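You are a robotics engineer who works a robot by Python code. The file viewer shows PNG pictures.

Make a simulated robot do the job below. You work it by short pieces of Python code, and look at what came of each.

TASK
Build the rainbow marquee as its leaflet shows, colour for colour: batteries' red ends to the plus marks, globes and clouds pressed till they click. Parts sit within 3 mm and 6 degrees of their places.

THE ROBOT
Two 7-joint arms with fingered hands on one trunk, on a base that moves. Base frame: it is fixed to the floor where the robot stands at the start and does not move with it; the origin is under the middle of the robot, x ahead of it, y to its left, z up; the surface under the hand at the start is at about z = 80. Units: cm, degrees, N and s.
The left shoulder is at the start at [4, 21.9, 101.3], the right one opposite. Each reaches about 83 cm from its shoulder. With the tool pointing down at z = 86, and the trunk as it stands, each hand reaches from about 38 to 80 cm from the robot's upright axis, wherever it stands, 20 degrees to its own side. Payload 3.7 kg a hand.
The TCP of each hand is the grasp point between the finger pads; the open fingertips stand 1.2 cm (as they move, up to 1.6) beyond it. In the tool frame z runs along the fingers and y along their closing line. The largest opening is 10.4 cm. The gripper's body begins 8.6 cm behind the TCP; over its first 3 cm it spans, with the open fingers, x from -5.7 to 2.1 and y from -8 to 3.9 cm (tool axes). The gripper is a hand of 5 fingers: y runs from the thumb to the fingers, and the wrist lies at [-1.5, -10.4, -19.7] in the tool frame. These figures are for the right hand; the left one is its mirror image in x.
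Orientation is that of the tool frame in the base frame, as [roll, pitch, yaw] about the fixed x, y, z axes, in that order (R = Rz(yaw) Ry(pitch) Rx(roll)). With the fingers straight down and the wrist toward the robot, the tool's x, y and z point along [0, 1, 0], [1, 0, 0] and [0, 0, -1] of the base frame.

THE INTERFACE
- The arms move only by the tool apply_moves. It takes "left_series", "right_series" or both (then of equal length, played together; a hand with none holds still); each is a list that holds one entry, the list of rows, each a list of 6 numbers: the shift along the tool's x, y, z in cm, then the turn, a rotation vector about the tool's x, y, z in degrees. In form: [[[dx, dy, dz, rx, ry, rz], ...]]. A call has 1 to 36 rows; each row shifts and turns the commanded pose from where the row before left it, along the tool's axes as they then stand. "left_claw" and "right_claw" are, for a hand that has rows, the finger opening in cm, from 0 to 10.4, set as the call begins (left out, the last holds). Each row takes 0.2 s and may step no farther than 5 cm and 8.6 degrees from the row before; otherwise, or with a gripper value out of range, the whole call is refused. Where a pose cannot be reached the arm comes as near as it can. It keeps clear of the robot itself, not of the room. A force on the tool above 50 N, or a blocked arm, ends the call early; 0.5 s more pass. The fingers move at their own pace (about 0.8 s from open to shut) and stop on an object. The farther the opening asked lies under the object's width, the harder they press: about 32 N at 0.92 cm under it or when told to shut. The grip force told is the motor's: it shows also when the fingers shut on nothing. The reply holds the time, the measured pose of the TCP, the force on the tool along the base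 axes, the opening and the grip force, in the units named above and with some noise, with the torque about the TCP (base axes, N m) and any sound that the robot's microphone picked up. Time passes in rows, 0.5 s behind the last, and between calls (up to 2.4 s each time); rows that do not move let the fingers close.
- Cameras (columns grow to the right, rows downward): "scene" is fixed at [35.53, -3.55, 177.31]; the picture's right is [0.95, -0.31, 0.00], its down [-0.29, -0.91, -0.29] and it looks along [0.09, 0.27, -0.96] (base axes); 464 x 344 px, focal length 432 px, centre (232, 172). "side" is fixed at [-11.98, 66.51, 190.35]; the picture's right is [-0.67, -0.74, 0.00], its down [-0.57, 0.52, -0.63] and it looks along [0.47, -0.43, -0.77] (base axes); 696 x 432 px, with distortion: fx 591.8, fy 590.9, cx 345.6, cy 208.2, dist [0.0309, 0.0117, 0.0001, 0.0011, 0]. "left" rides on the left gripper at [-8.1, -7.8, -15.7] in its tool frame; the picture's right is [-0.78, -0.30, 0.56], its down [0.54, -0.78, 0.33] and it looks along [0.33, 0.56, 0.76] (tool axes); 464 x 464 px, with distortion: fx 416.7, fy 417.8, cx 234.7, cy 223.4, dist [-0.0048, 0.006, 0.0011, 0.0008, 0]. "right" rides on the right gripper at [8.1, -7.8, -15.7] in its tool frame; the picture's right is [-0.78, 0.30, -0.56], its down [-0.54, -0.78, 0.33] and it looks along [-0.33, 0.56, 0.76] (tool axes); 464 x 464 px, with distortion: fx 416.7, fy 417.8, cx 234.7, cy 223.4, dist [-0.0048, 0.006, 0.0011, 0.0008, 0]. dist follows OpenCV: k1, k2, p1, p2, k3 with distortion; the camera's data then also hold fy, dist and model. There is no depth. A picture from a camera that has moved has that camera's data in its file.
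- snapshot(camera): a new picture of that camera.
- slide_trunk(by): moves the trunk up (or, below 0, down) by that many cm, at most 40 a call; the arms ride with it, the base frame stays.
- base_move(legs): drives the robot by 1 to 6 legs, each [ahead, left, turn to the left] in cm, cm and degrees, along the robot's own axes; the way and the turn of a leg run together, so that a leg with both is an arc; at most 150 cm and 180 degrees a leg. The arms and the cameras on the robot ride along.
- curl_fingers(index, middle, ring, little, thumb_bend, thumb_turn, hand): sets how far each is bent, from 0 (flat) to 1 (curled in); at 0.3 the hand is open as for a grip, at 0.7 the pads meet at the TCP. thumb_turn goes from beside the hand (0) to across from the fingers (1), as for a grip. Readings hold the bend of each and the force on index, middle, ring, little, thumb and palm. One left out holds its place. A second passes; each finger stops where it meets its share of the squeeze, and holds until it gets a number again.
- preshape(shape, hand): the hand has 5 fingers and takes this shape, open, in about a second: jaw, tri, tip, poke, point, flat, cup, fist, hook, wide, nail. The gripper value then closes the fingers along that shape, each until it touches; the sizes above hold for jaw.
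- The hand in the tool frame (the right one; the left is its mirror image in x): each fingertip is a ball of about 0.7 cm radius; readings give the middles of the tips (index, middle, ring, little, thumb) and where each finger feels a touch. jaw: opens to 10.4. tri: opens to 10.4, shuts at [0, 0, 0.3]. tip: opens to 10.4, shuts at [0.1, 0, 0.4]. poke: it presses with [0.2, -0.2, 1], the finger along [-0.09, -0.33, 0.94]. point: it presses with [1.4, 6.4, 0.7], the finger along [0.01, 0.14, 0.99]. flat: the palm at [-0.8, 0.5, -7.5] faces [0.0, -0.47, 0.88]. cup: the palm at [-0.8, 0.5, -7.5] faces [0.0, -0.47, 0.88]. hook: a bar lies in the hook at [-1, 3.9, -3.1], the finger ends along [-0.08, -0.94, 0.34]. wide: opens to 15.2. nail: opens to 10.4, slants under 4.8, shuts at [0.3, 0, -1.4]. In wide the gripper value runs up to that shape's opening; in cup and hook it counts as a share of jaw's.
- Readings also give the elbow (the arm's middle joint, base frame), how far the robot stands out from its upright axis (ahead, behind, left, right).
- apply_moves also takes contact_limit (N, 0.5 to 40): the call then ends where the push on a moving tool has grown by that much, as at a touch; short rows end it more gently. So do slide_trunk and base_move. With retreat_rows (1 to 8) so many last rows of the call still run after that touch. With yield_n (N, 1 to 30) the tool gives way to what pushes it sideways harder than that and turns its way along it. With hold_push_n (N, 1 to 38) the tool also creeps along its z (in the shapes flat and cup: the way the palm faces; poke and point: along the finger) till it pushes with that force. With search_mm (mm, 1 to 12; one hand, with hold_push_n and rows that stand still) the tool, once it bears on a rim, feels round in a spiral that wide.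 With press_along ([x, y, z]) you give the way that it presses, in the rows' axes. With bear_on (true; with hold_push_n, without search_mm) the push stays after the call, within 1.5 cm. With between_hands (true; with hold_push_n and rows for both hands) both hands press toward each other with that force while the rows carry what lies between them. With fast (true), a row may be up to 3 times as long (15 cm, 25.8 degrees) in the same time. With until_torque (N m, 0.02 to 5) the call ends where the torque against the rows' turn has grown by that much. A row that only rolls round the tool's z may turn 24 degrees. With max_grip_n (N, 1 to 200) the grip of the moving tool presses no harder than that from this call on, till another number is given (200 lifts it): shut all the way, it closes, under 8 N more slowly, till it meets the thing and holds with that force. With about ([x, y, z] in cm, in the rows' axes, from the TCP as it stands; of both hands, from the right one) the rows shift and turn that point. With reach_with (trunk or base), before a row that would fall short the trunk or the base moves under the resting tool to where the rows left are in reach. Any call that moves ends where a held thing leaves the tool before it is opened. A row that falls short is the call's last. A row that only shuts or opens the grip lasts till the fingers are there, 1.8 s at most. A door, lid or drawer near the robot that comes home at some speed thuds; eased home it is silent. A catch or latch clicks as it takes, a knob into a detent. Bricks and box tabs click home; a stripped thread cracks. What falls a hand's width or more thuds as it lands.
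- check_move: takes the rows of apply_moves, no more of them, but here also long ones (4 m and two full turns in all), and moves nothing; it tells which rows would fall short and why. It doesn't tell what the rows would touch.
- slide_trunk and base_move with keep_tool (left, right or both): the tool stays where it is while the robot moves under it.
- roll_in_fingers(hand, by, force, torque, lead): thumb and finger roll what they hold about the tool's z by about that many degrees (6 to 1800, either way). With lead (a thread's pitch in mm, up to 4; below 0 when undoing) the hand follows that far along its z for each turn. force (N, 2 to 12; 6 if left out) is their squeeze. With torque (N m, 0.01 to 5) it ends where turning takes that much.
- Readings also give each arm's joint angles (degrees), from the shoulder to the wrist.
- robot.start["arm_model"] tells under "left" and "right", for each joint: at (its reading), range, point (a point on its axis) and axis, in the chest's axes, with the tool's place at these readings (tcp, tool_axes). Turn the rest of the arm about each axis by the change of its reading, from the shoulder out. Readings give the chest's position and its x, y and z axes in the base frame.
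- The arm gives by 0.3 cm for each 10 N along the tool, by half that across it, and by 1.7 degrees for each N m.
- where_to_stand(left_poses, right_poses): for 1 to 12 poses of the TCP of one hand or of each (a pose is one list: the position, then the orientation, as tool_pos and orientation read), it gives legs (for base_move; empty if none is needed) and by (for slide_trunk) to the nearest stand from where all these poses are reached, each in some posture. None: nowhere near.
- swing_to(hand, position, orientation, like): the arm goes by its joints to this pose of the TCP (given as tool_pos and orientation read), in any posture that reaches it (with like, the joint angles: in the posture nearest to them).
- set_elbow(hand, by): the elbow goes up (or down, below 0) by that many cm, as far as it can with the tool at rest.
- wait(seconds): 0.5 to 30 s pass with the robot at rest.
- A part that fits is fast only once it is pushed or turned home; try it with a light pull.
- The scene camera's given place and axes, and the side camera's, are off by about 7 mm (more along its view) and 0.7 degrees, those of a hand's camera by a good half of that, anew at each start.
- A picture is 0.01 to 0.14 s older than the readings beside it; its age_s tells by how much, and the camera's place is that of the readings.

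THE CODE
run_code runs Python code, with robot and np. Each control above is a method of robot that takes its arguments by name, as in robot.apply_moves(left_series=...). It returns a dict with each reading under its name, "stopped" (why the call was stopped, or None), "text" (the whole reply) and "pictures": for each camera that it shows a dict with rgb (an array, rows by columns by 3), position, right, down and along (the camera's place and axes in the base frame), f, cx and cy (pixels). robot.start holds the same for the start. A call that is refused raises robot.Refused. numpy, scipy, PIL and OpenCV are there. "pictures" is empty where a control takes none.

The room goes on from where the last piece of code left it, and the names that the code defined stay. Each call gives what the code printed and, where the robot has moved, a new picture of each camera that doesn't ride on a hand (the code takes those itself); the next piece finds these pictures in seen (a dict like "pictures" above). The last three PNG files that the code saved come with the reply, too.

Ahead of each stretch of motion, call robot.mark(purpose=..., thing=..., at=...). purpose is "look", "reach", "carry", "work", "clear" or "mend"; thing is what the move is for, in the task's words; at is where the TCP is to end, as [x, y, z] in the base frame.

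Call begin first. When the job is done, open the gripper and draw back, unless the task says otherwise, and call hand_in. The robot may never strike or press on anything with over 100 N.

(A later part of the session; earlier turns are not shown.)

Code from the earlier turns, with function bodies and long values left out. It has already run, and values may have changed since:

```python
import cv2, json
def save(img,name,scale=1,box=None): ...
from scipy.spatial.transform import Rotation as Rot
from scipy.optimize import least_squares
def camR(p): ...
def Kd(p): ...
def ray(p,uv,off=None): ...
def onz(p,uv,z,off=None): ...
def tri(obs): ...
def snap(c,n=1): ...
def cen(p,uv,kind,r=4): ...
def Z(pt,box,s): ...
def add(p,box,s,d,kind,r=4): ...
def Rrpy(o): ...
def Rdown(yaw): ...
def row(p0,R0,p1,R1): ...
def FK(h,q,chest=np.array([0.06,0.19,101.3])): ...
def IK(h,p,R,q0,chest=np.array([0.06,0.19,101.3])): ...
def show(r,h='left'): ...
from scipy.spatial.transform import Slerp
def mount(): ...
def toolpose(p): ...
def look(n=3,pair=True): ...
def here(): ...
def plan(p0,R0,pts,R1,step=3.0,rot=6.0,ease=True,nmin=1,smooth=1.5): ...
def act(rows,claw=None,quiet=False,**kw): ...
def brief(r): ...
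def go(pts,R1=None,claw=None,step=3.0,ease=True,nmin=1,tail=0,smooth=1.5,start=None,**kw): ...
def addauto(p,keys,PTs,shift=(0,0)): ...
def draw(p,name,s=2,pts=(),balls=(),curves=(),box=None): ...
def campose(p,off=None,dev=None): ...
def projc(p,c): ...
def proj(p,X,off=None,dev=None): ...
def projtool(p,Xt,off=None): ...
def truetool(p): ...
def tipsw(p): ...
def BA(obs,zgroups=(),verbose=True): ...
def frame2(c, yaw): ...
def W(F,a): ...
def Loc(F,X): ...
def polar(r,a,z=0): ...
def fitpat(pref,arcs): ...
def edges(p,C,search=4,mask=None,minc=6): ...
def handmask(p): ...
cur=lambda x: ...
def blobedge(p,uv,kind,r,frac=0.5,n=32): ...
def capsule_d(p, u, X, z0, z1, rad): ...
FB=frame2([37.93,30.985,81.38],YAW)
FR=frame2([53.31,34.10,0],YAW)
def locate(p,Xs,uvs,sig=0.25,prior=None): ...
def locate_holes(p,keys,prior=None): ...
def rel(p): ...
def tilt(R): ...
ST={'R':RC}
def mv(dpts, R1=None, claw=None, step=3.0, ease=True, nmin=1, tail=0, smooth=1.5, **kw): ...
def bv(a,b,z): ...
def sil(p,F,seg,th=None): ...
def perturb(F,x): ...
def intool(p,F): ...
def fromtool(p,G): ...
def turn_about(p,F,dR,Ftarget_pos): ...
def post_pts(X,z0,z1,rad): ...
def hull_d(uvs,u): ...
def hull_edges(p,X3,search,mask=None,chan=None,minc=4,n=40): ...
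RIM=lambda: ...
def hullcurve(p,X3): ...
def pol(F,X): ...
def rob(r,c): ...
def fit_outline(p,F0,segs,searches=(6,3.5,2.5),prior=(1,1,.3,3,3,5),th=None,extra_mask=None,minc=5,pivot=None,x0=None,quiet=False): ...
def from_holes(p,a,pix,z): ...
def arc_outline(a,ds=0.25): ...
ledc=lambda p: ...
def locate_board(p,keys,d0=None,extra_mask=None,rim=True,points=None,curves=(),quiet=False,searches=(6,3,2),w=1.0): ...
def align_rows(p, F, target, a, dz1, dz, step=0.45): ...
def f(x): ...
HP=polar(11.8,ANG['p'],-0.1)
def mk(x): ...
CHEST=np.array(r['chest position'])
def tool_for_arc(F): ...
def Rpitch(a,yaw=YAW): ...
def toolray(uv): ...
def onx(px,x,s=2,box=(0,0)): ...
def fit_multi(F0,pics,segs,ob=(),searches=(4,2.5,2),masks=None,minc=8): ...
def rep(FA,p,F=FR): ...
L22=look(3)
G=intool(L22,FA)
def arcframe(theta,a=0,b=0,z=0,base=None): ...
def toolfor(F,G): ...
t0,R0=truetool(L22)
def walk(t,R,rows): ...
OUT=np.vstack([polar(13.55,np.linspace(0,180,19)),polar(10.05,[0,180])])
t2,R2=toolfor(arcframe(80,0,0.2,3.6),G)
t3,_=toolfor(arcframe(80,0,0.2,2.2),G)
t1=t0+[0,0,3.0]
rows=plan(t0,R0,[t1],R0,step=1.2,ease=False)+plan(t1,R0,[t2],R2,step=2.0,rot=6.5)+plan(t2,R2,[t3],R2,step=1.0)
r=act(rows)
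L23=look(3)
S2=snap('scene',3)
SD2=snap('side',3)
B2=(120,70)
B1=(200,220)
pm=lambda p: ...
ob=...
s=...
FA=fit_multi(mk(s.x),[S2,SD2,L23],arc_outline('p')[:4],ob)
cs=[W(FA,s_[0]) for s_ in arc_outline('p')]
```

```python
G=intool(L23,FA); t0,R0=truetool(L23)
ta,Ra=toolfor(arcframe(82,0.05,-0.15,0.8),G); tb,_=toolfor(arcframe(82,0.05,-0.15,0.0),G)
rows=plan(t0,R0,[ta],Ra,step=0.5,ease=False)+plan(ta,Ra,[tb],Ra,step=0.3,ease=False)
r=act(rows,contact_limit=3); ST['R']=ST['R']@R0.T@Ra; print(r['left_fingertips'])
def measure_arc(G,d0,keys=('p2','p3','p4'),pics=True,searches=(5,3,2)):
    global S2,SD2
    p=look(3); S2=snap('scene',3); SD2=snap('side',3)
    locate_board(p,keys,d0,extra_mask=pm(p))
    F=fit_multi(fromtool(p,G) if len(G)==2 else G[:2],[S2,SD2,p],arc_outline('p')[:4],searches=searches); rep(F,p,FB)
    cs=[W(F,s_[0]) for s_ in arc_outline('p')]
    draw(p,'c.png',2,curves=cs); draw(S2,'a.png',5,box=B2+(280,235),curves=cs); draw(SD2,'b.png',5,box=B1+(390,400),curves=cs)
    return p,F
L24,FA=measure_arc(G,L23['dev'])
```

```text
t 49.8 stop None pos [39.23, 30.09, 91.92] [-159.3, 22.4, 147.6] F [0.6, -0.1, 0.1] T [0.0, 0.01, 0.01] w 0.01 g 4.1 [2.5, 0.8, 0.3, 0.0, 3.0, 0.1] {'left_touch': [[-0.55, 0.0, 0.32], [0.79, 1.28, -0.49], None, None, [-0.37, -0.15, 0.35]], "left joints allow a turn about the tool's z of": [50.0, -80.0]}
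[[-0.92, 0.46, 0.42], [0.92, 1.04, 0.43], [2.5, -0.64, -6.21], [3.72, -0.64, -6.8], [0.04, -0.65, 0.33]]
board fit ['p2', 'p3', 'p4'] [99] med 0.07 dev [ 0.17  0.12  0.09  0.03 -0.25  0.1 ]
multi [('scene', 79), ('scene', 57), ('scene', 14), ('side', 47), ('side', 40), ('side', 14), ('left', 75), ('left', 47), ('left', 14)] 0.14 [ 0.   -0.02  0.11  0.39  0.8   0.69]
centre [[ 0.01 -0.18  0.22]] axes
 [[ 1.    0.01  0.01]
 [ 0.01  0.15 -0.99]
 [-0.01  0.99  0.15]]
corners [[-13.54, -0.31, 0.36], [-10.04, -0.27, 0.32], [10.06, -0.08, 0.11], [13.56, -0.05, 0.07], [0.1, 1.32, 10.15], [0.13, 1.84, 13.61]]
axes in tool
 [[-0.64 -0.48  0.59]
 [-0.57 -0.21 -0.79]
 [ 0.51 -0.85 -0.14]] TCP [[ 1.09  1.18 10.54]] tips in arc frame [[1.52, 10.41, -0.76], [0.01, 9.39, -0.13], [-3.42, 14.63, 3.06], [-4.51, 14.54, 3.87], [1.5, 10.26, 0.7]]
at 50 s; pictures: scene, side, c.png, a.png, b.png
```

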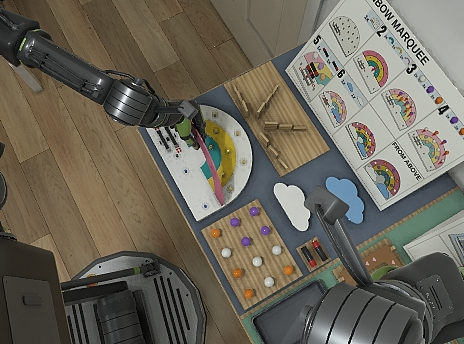

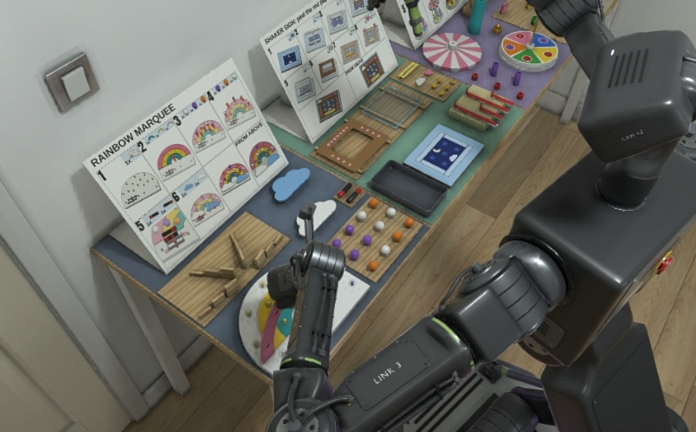

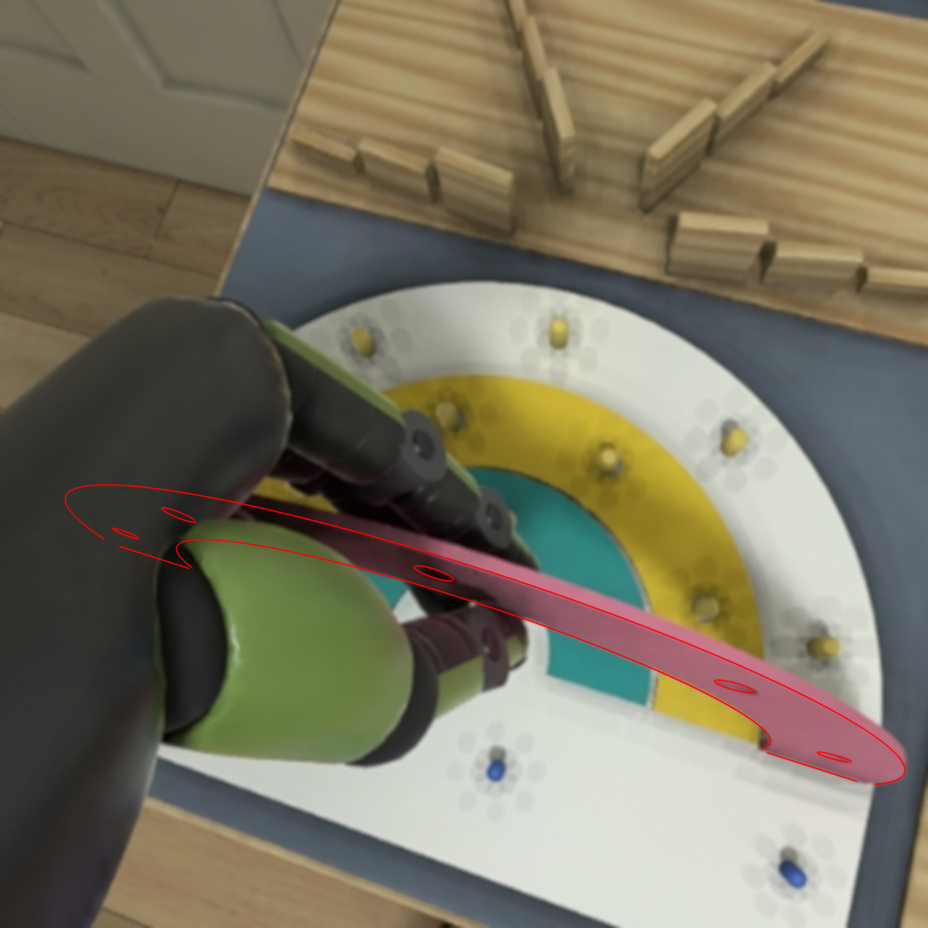

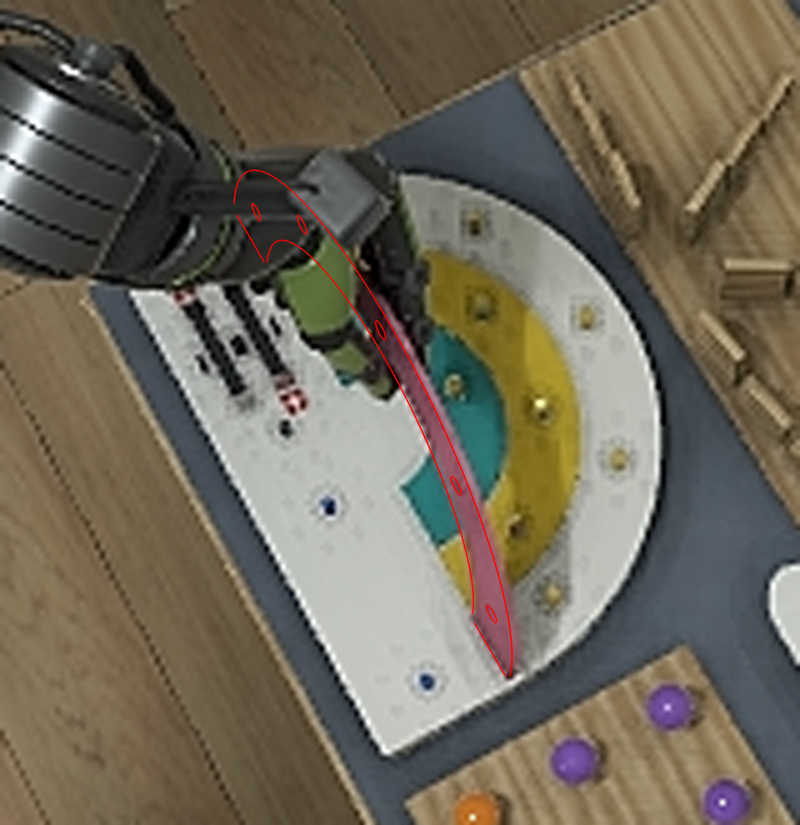

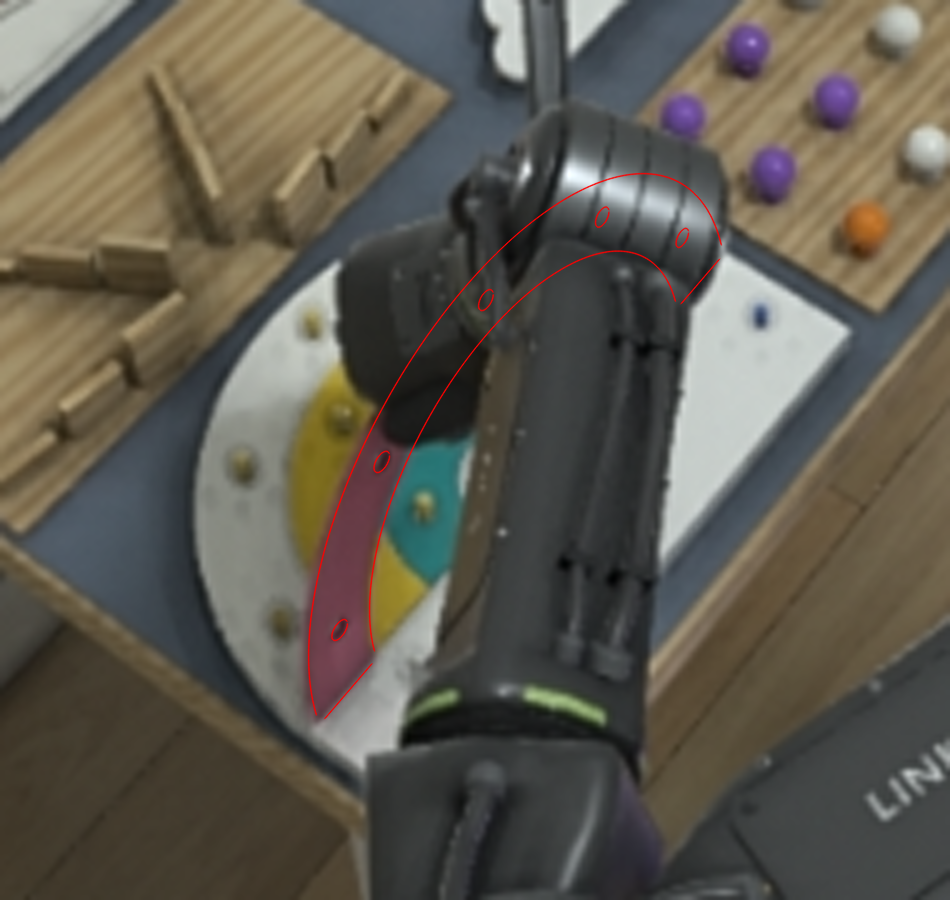

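```python
r=act(plan(np.zeros(3),ST['R'],[[0,0,-0.15]],ST['R'],ease=False)+[[0.]*6]*3,claw=3.6); print(r['left_fingertips'])
Fs=arcframe(74,0.0,-0.15,0.08)
L25,FA=measure_arc(Fs+(0,),L24['dev'],searches=(8,5,3,2))
```

```text
t 51.1 stop None pos [39.18, 30.0, 91.75] [-159.4, 22.2, 147.4] F [0.5, 0.5, -0.1] T [-0.01, -0.01, -0.02] w 3.63 g 0.0 [0.0, 0.0, 0.0, 0.0, 0.1, 0.1] {'left_mean force': [-0.19, -0.04, -0.3], "left joints allow a turn about the tool's z of": [50.0, -80.0]}
[[-0.87, 2.48, 0.3], [0.89, 2.6, 0.36], [2.5, -0.57, -5.69], [3.66, -0.81, -6.15], [0.1, -2.59, 0.26]]
board fit ['p2', 'p3', 'p4'] [96] med 0.06 dev [ 0.01  0.12  0.07 -0.02 -0.12  0.16]
multi [('scene', 88), ('scene', 64), ('scene', 14), ('side', 48), ('side', 39), ('side', 14), ('left', 77), ('left', 59), ('left', 14)] 0.17 [-0.33 -0.11  0.03  0.5  -2.59  0.31]
centre [[ 0.06 -0.14  0.01]] axes
 [[ 1.   -0.    0.01]
 [ 0.01  0.23 -0.97]
 [ 0.    0.97  0.23]]
corners [[-13.49, -0.21, 0.01], [-9.99, -0.19, 0.01], [10.11, -0.08, 0.02], [13.61, -0.06, 0.02], [0.04, 2.19, 9.79], [0.03, 2.99, 13.2]]
axes in tool
 [[-0.64 -0.52  0.56]
 [-0.58 -0.14 -0.8 ]
 [ 0.5  -0.84 -0.21]] TCP [[ 1.08  1.24 10.36]] tips in arc frame [[0.31, 10.23, -1.49], [-0.87, 9.25, -0.61], [-3.09, 13.93, 4.11], [-3.93, 13.75, 5.05], [2.6, 10.48, 3.13]]
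at 51 s; pictures: scene, side, c.png, a.png, b.png
```

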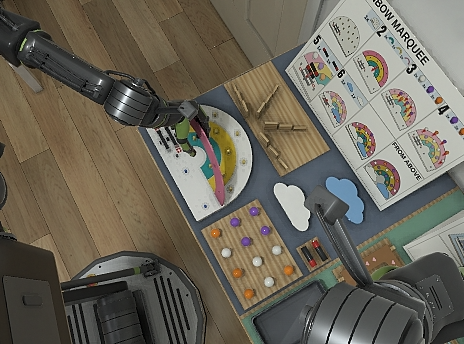

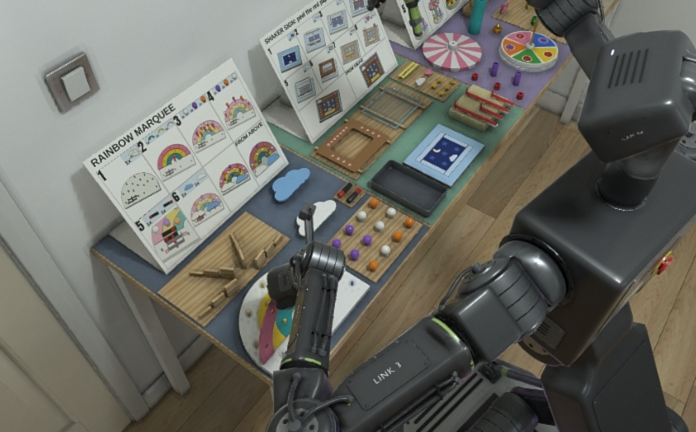

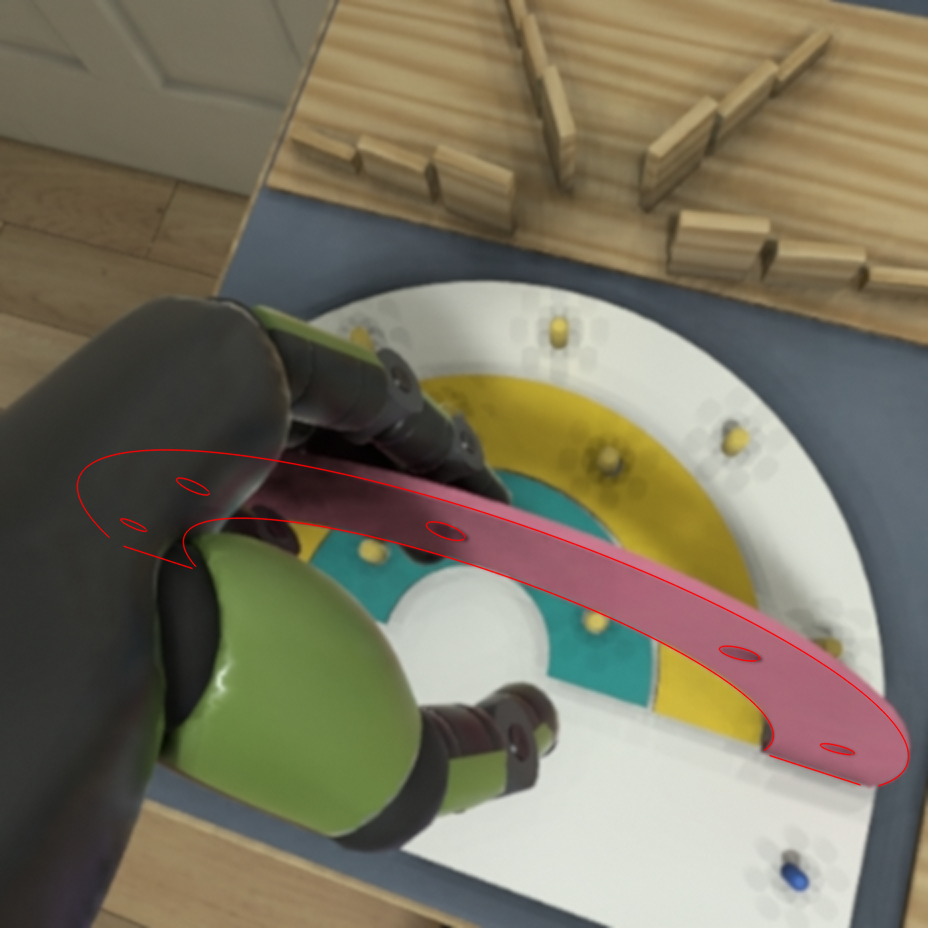

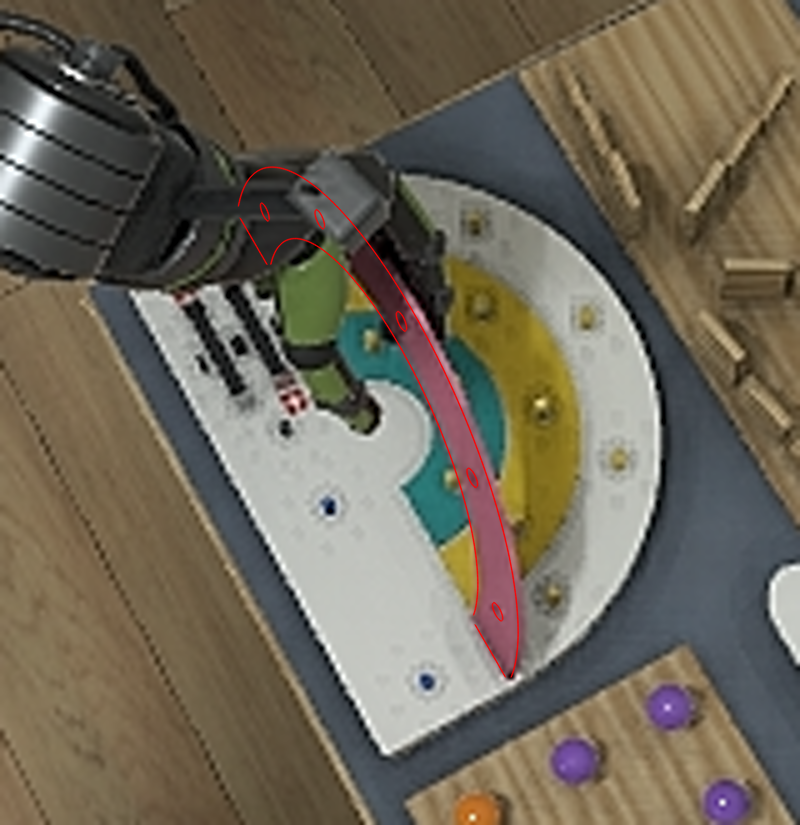

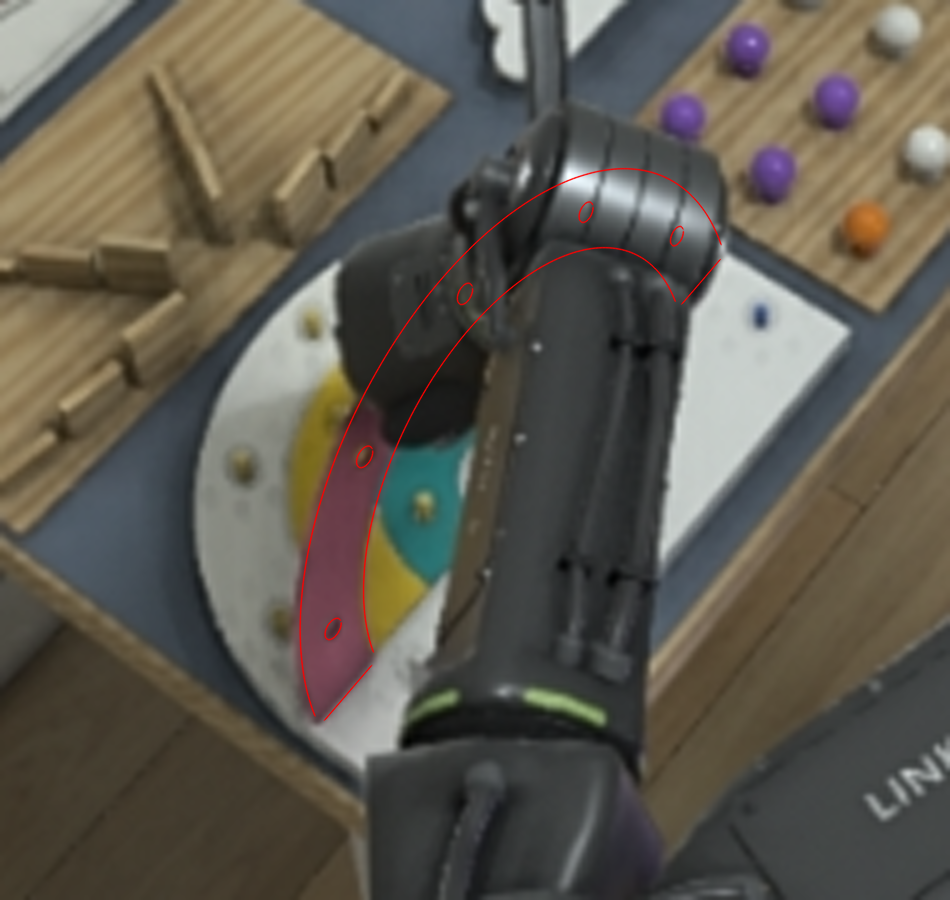

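```python
t0,R0=truetool(L25); mt=L25['tips'][1]
Rsq=tool_for_arc(arcframe(80))
sp=Slerp([0,1],Rot.from_matrix([R0,Rsq])); n=12; poses=[]
m0=Loc(FA,t0+R0@mt)[0]
for i in range(1,n+1):
    u=i/n; e=0.4*u+0.6*(1-np.cos(np.pi*u))/2
    up=min(1,e*1.8); m=np.array([m0[0]+(1.35-m0[0])*np.clip((e-0.15)/0.85,0,1),m0[1]+(11.45-m0[1])*up,m0[2]+(-1.15-m0[2])*min(1,e*4)])
    R=sp(np.clip((e-0.1)/0.9,0,1)).as_matrix(); poses.append((W(FA,m)[0]-R@mt,R))
HANDPTS=np.array([L25['tips'][0],mt,[0.88,3.25,-1.1],[0.88,3.9,-3.5],[2.55,2.05,-4.1],[3.8,1.6,-4.8],L25['tips'][4]])
for t,R in [(t0,R0)]+poses: print(Loc(FA,t+HANDPTS@R.T).round(1).tolist())
rows=[]; pp=(t0,R0)
for q in poses: rows.append([float(v) for v in row(*pp,*q)]); pp=q
print(np.abs(np.array(rows)[:,3:]).max(), robot.check_move(left_series=[rows])['text'][:100])
```

```text
[[0.3, 10.2, -1.5], [-0.9, 9.2, -0.6], [-2.0, 10.4, -0.8], [-3.5, 12.3, -0.8], [-3.8, 12.2, 1.7], [-4.7, 12.2, 2.9], [2.6, 10.5, 3.1]]
[[0.3, 10.4, -1.6], [-0.9, 9.4, -0.7], [-2.0, 10.6, -0.9], [-3.5, 12.5, -0.9], [-3.8, 12.4, 1.6], [-4.7, 12.4, 2.8], [2.6, 10.6, 3.0]]
[[0.3, 10.7, -1.7], [-0.9, 9.7, -0.8], [-2.0, 10.8, -1.1], [-3.5, 12.7, -1.1], [-3.8, 12.6, 1.5], [-4.7, 12.6, 2.7], [2.6, 10.9, 2.9]]
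[[0.5, 10.9, -1.8], [-0.8, 10.0, -1.0], [-1.8, 11.2, -1.3], [-3.2, 13.2, -1.4], [-3.7, 13.1, 1.1], [-4.7, 13.2, 2.3], [2.5, 11.0, 2.9]]
[[0.9, 11.2, -1.9], [-0.5, 10.4, -1.1], [-1.4, 11.6, -1.5], [-2.7, 13.7, -1.7], [-3.4, 13.7, 0.8], [-4.4, 13.8, 1.9], [2.6, 11.2, 3.0]]
[[1.2, 11.5, -1.7], [-0.2, 10.8, -1.1], [-1.0, 12.1, -1.6], [-2.2, 14.3, -1.8], [-3.0, 14.3, 0.6], [-4.1, 14.5, 1.6], [2.6, 11.4, 3.2]]
[[1.6, 11.8, -1.6], [0.0, 11.2, -1.2], [-0.6, 12.6, -1.6], [-1.6, 14.9, -2.0], [-2.6, 14.9, 0.4], [-3.7, 15.2, 1.3], [2.5, 11.6, 3.5]]
[[2.0, 11.9, -1.5], [0.3, 11.4, -1.2], [-0.2, 12.9, -1.7], [-0.9, 15.2, -2.1], [-2.1, 15.3, 0.2], [-3.3, 15.7, 1.0], [2.5, 11.7, 3.6]]
[[2.3, 11.8, -1.4], [0.6, 11.4, -1.2], [0.2, 12.9, -1.7], [-0.3, 15.3, -2.1], [-1.7, 15.5, 0.0], [-2.9, 15.9, 0.8], [2.4, 11.5, 3.8]]
[[2.6, 11.7, -1.3], [0.9, 11.5, -1.1], [0.6, 12.9, -1.7], [0.2, 15.3, -2.2], [-1.2, 15.6, -0.1], [-2.5, 16.2, 0.5], [2.3, 11.4, 3.9]]
[[2.8, 11.6, -1.2], [1.1, 11.4, -1.1], [0.9, 12.9, -1.7], [0.7, 15.4, -2.2], [-0.8, 15.7, -0.2], [-2.1, 16.3, 0.4], [2.2, 11.3, 4.0]]
[[3.0, 11.6, -1.1], [1.2, 11.5, -1.1], [1.2, 12.9, -1.7], [1.1, 15.4, -2.2], [-0.5, 15.8, -0.3], [-1.8, 16.5, 0.2], [2.2, 11.3, 4.0]]
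[[3.1, 11.5, -1.0], [1.3, 11.4, -1.2], [1.4, 12.9, -1.7], [1.4, 15.4, -2.2], [-0.3, 15.9, -0.3], [-1.6, 16.5, 0.1], [2.1, 11.2, 4.0]]
4.725130537032764 every row is in reach
left fingertips at the last pose, as now bent (base frame): [[42.0, 28.5, 92.2
at 51 s; pictures: scene, side
```

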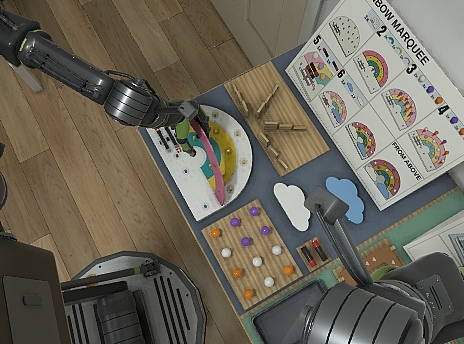

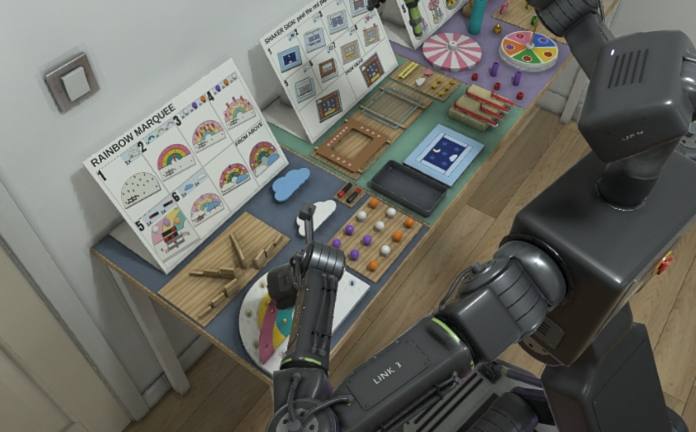

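```python
robot.mark(purpose='mend',thing='pink arc',at=list(poses[-1][0]))
r=act(rows); ST['R']=ST['R']@R0.T@poses[-1][1]
L26,FA=measure_arc(FA+(0,),np.zeros(6),searches=(8,5,3,2))
```

```text
t 54.0 stop None pos [39.5, 28.98, 93.1] [-170.0, 0.1, 101.3] F [1.0, 0.0, 0.3] T [0.0, 0.01, 0.01] w 3.62 g 0.0 [0.1, 0.0, 0.1, 0.0, 0.1, 0.0] {"left joints allow a turn about the tool's z of": [230.0, -110.0]}
board fit ['p2', 'p3', 'p4'] [68] med 0.08 dev [ 0.05  0.14  0.02  0.03 -0.02  0.09]
multi [('scene', 78), ('scene', 57), ('scene', 14), ('side', 84), ('side', 54), ('side', 14), ('side', 5), ('left', 43), ('left', 70), ('left', 2)] 0.2 [-0.03 -0.3  -0.1   0.18  3.48 -2.51]
centre [[ 0.14 -0.68  0.04]] axes
 [[ 1.    0.02 -0.03]
 [-0.04  0.29 -0.96]
 [-0.01  0.96  0.29]]
corners [[-13.4, -0.16, 0.23], [-9.9, -0.29, 0.18], [10.18, -1.07, -0.09], [13.68, -1.2, -0.14], [0.38, 2.21, 9.66], [0.47, 3.22, 13.02]]
axes in tool
 [[-1.   -0.02  0.03]
 [-0.04  0.12 -0.99]
 [ 0.02 -0.99 -0.12]] TCP [[ 2.33  1.1  11.64]] tips in arc frame [[2.75, 11.69, -0.96], [0.94, 11.53, -0.93], [-0.66, 17.06, 3.0], [-1.68, 17.58, 3.21], [1.97, 11.1, 4.11]]
at 54 s; pictures: scene, side, c.png, a.png, b.png
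```

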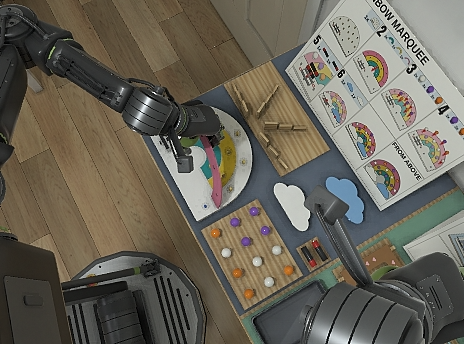

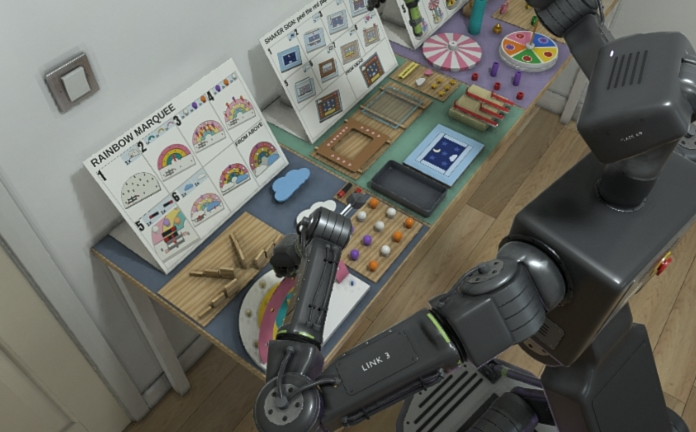

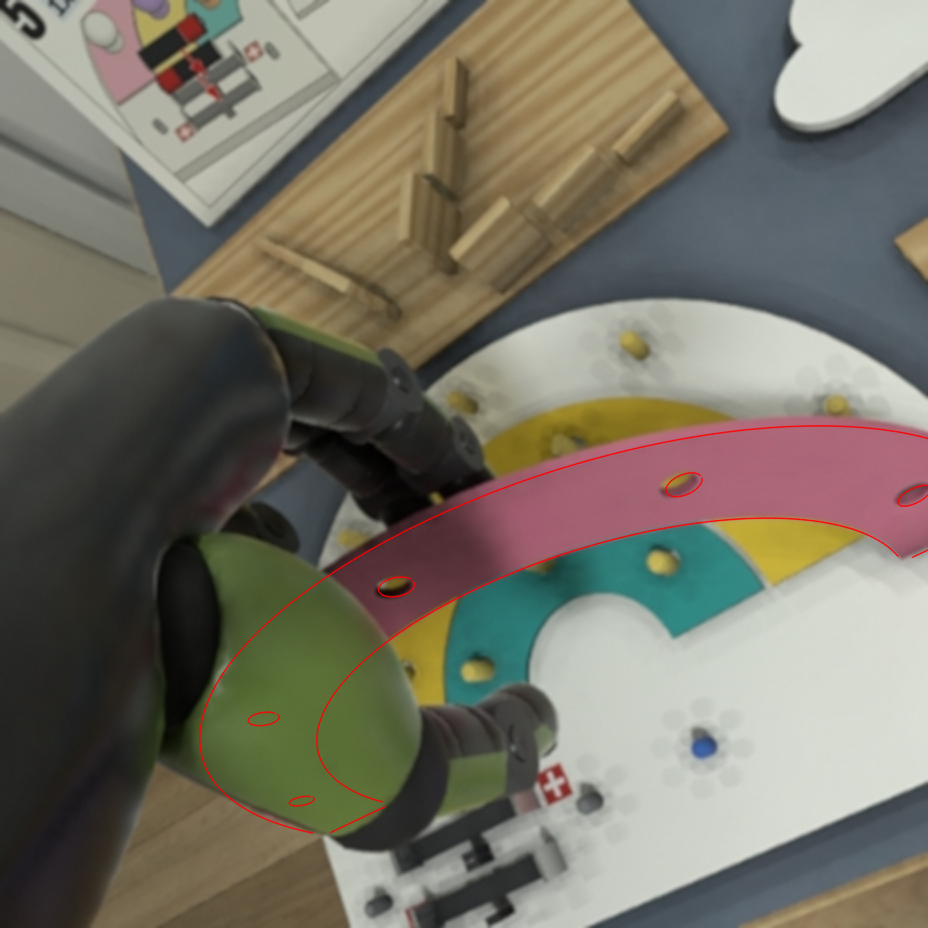

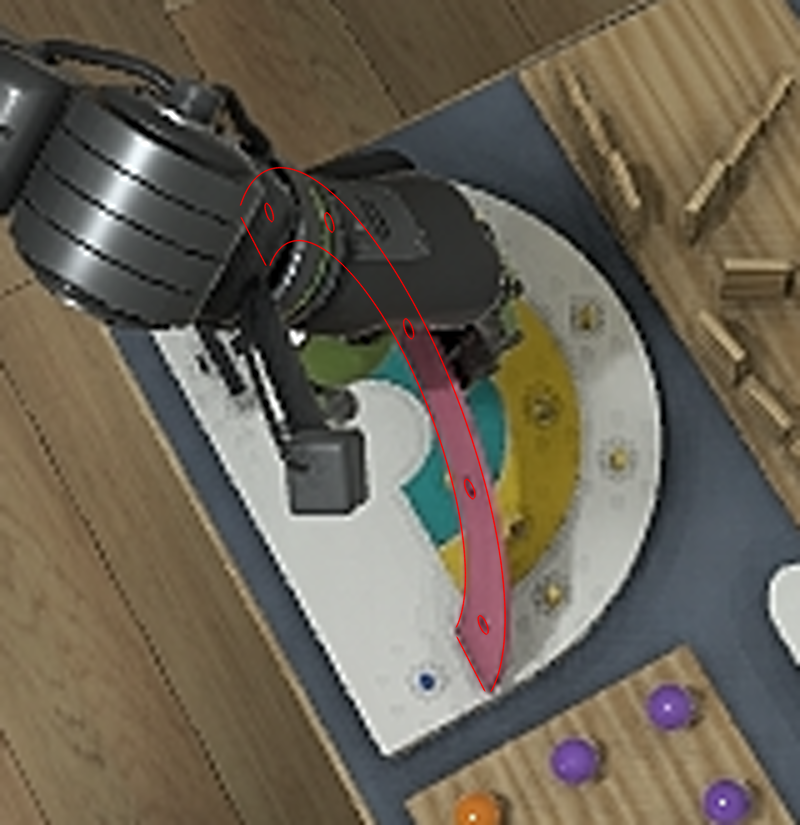

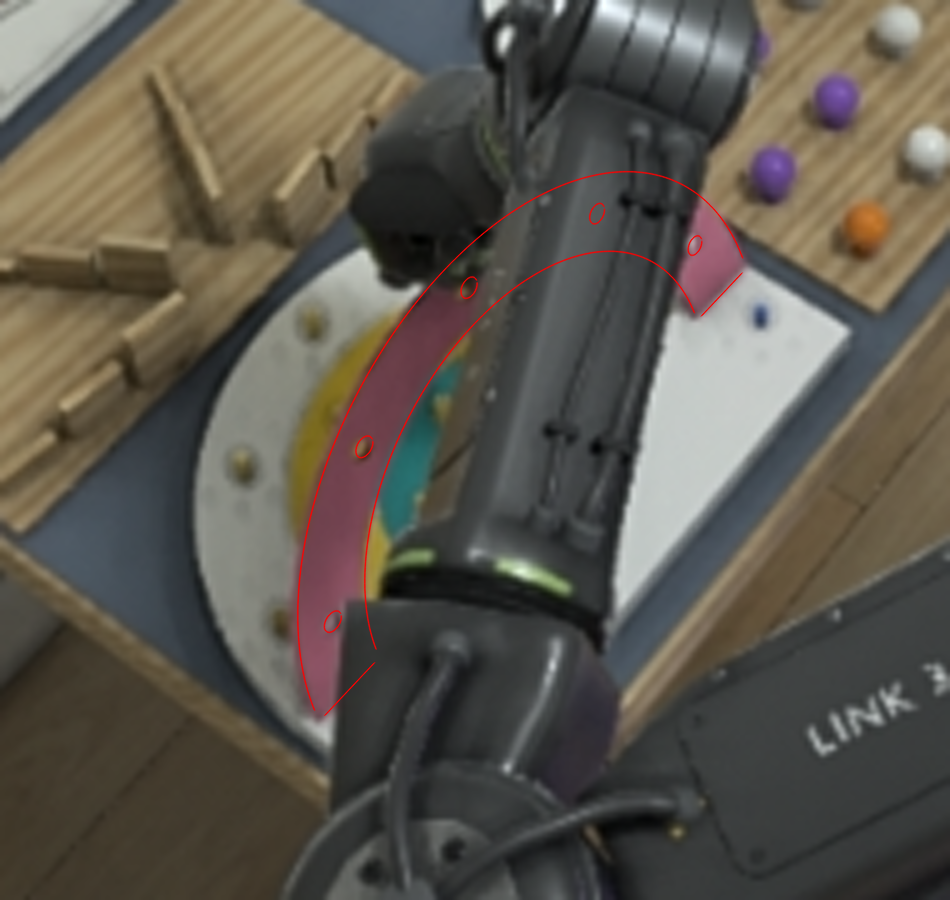

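```python
r=act(plan(np.zeros(3),ST['R'],[bv(0,0.7,0)],ST['R'],step=0.4,ease=False)+[[0.]*6]*4,claw=0,max_grip_n=7); print(r['left_fingertips'])
L27,FA=measure_arc(arcframe(79,0.14,-0.4,0.08)+(0,),L26['dev'],searches=(8,5,3,2))
```

```text
t 55.7 stop None pos [40.1, 29.19, 92.97] [-170.0, 0.2, 101.4] F [0.3, -0.5, 0.7] T [-0.01, 0.0, -0.01] w 0.01 g 6.8 [1.6, 1.2, 0.0, 0.1, 2.8, 0.0] {'left_mean force': [0.18, -0.18, 0.26], 'left_touch': [[-0.8, -0.21, 0.41], [0.92, -0.05, 0.45], None, None, [-0.09, -0.43, 0.29]], "left joints allow a turn about the tool's z of": [220.0, -110.0]}
[[-0.76, 0.39, 0.43], [0.8, 0.59, 0.43], [2.54, -0.68, -5.58], [3.75, -0.76, -6.21], [-0.08, -1.08, 0.26]]
board fit ['p2', 'p3', 'p4'] [66] med 0.09 dev [ 0.09  0.08  0.02 -0.08  0.02  0.09]
multi [('scene', 73), ('scene', 53), ('scene', 14), ('side', 100), ('side', 57), ('side', 14), ('side', 5), ('left', 38), ('left', 50)] 0.24 [-0.23 -0.36 -0.05  1.74  0.51 -3.67]
centre [[ 0.1  -0.71  0.04]] axes
 [[ 1.    0.04 -0.06]
 [-0.06  0.19 -0.98]
 [-0.03  0.98  0.19]]
corners [[-13.42, 0.16, 0.47], [-9.92, -0.07, 0.36], [10.12, -1.35, -0.27], [13.62, -1.58, -0.38], [0.53, 1.22, 9.89], [0.69, 1.89, 13.33]]
axes in tool
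 [[-1.   -0.05  0.06]
 [-0.06  0.02 -1.  ]
 [ 0.04 -1.   -0.02]] TCP [[ 2.22  1.78 11.7 ]] tips in arc frame [[2.34, 11.61, -0.73], [0.77, 11.55, -0.84], [-1.16, 17.44, 0.67], [-2.39, 18.01, 0.83], [1.74, 11.72, 0.78]]
at 56 s; pictures: scene, side, c.png, a.png, b.png
```

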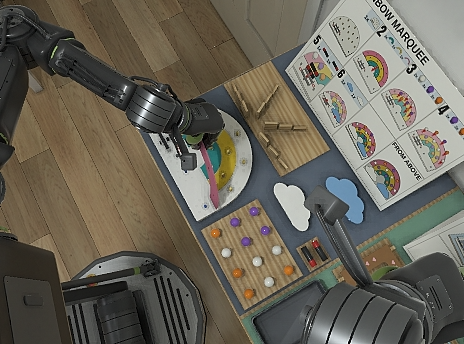

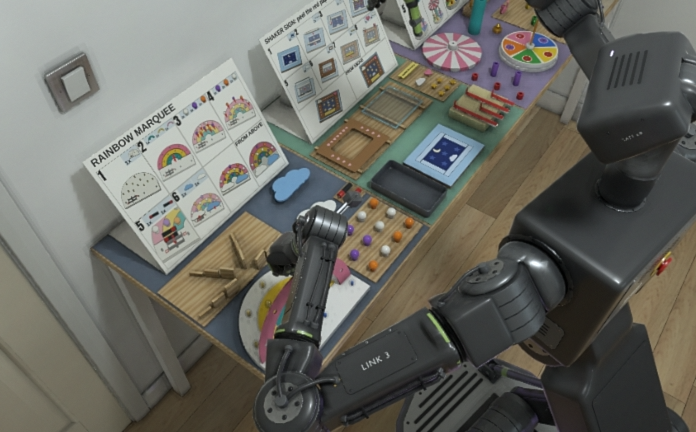

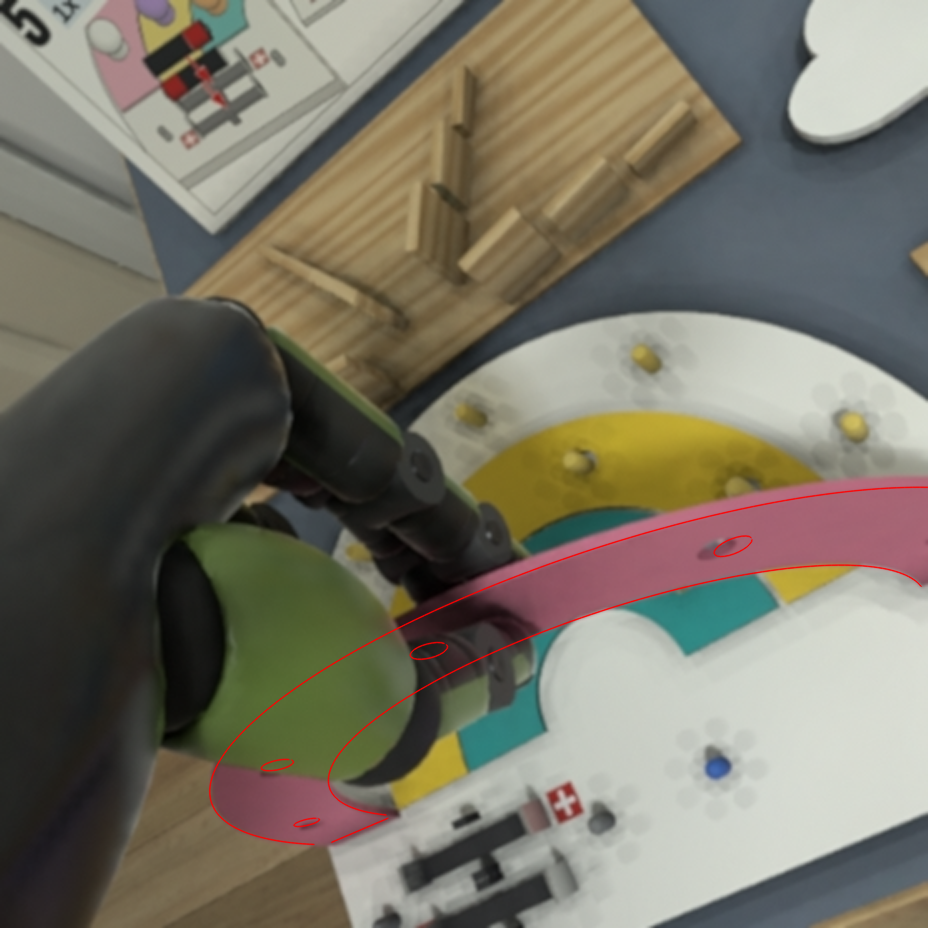

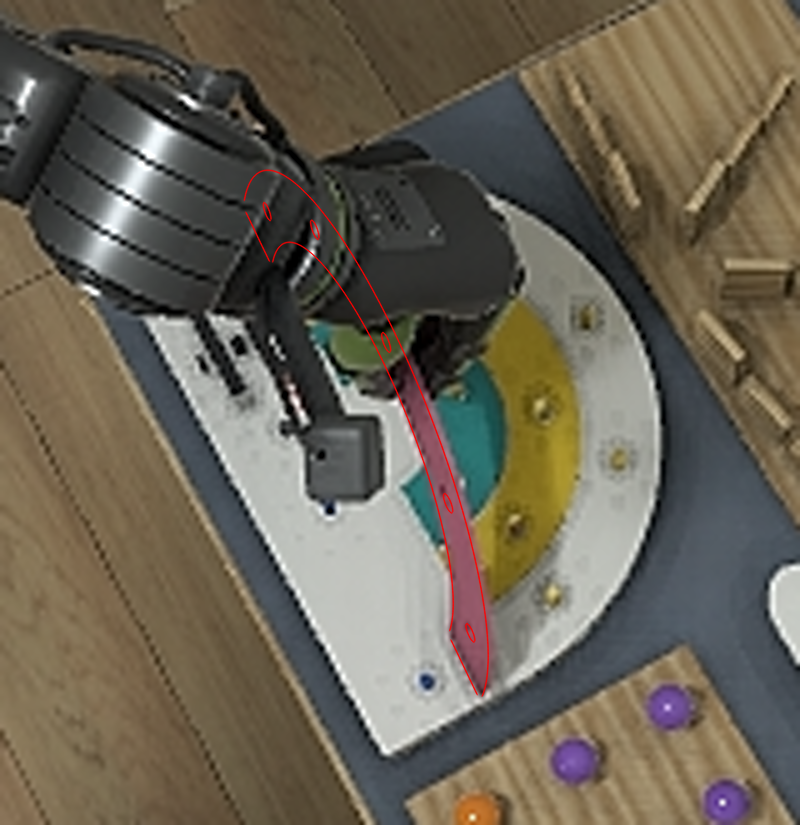

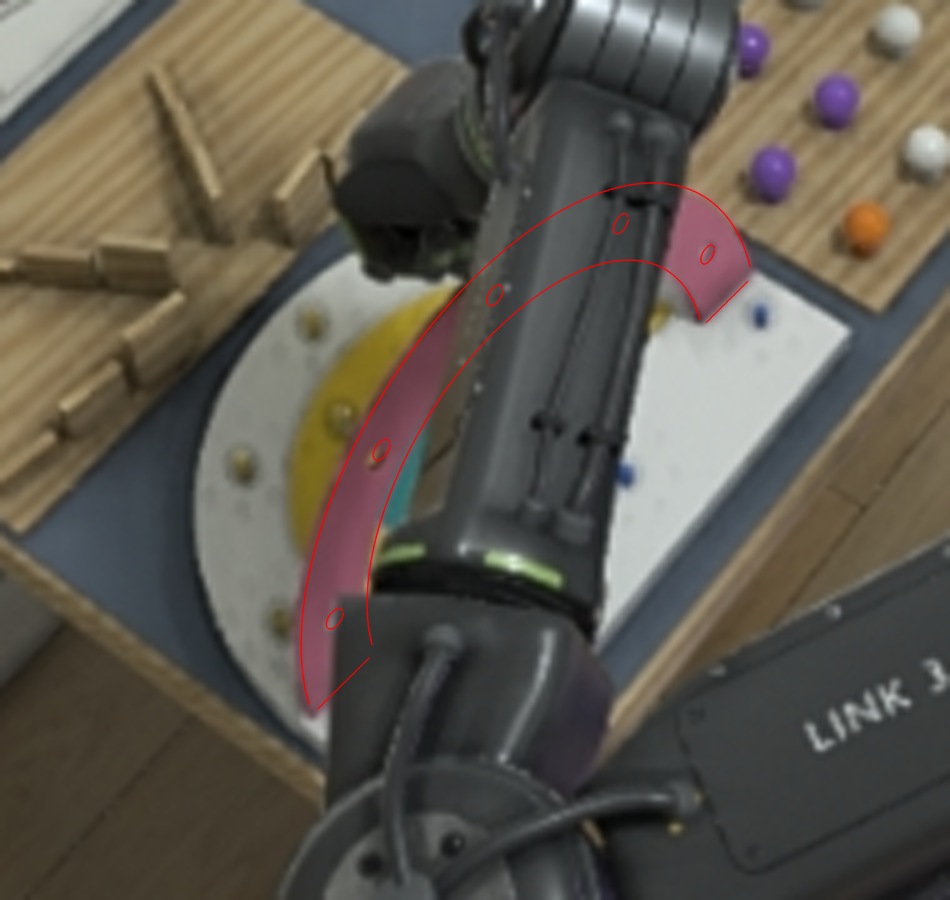

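```python
ob=[(L27,polar(11.8,54,-0.15)[0],Z((716,547),(0,0),2)),(L27,[-13.55,0,0],Z((328,848),(0,0),2)),(L27,[-10.05,0,0],Z((397,818),(0,0),2))]
FA=fit_multi(arcframe(79,0.1,-0.7,0.06),[S2,SD2,L27],arc_outline('p')[:4],ob*3,searches=(8,5,3,2)); rep(FA,L27,FB)
G=intool(L27,FA); t0,R0=truetool(L27)
def hinge(theta,b0,dz=0.0,a0=0.0):
    # arc frame whose lower end edge lies at b0, dz above the backplate
    s_,c=np.sin(np.radians(theta)),np.cos(np.radians(theta)); return arcframe(theta,a0,b0-0.3*s_,dz+0.3*c)
poses=[toolfor(hinge(th_,0.1,dz),G) for th_,dz in zip([78,75,70,64,58,52,47,45],[0.3,0.45,0.5,0.5,0.5,0.5,0.45,0.4])]
def torows(t0,R0,poses):
    rows=[]; pp=(t0,R0)
    for q in poses: rows.append([float(v) for v in row(*pp,*q)]); pp=q
    return rows
rows=torows(t0,R0,poses); print(np.array(rows).round(1))
robot.mark(purpose='carry',thing='pink arc',at=list(poses[-1][0]))
r=act(rows,claw=0,max_grip_n=14); ST['R']=ST['R']@R0.T@poses[-1][1]
L28,FA=measure_arc(G,L27['dev'],keys=('p3','p4','p2','t2'),searches=(8,5,3,2))
```

```text
multi [('scene', 71), ('scene', 51), ('scene', 14), ('side', 96), ('side', 57), ('side', 14), ('side', 4), ('left', 38), ('left', 52)] 0.27 [-0.   -0.13  0.11  0.41  0.29 -3.24]
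centre [[ 0.07 -0.75  0.18]] axes
 [[ 1.    0.02 -0.05]
 [-0.06  0.19 -0.98]
 [-0.01  0.98  0.19]]
corners [[-13.45, 0.02, 0.28], [-9.96, -0.18, 0.26], [10.11, -1.32, 0.1], [13.6, -1.52, 0.07], [0.26, 1.2, 10.03], [0.33, 1.88, 13.47]]
axes in tool
 [[-1.   -0.02  0.05]
 [-0.05  0.02 -1.  ]
 [ 0.02 -1.   -0.02]] TCP [[ 2.22  1.78 11.7 ]] tips in arc frame [[2.65, 11.43, -0.79], [1.08, 11.4, -0.9], [-0.71, 17.34, 0.6], [-1.92, 17.94, 0.76], [2.05, 11.55, 0.72]]
[[ 0.3  0.8 -0.3  0.8 -1.  -3.1]
 [-0.   0.6 -0.1  3.   0.2 -0.1]
 [-0.1  1.   0.   5.   0.3 -0.1]
 [-0.1  1.2  0.1  6.   0.3 -0.1]
 [-0.1  1.2  0.1  6.   0.3 -0.1]
 [-0.1  1.2  0.1  6.   0.3 -0.1]
 [-0.1  1.1  0.1  5.   0.3 -0.1]
 [-0.   0.4  0.1  2.   0.1 -0. ]]
t 57.8 stop None pos [46.64, 30.49, 90.08] [-136.2, -1.3, 104.1] F [-0.6, -0.8, 1.0] T [0.06, 0.04, -0.01] w 0.01 g 13.8 [6.2, 7.0, 0.0, 0.0, 13.0, 0.0] {'left_touch': [[-0.81, -0.08, 0.33], [0.7, -0.04, 0.27], None, None, [-0.07, -0.24, 0.27]], "left joints allow a turn about the tool's z of": [90.0, -90.0]}
board fit ['p3', 'p4', 't2'] [46] med 0.32 dev [ 0.22  0.11 -0.15 -0.06 -0.05  0.1 ]
multi [('scene', 160), ('scene', 109), ('scene', 13), ('scene', 14), ('side', 88), ('side', 56), ('side', 14), ('side', 5), ('left', 18), ('left', 46)] 0.22 [-0.14 -0.15  0.03 -0.99  3.25  1.07]
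centre [[ 0.4  -0.53  0.94]] axes
 [[ 1.   -0.02  0.  ]
 [ 0.02  0.75 -0.66]
 [ 0.01  0.66  0.75]]
corners [[-13.14, -0.73, 0.84], [-9.64, -0.68, 0.87], [10.45, -0.37, 1.01], [13.95, -0.32, 1.03], [0.24, 7.0, 7.59], [0.19, 9.62, 9.91]]
axes in tool
 [[-1.   -0.01  0.04]
 [-0.05  0.08 -1.  ]
 [ 0.   -1.   -0.08]] TCP [[2.06 8.59 8.67]] tips in arc frame [[2.77, 11.5, -0.69], [1.12, 11.58, -0.73], [-0.65, 18.36, 0.9], [-1.83, 18.86, 1.12], [1.87, 11.57, 0.56]]
at 58 s; pictures: scene, side, c.png, a.png, b.png
```

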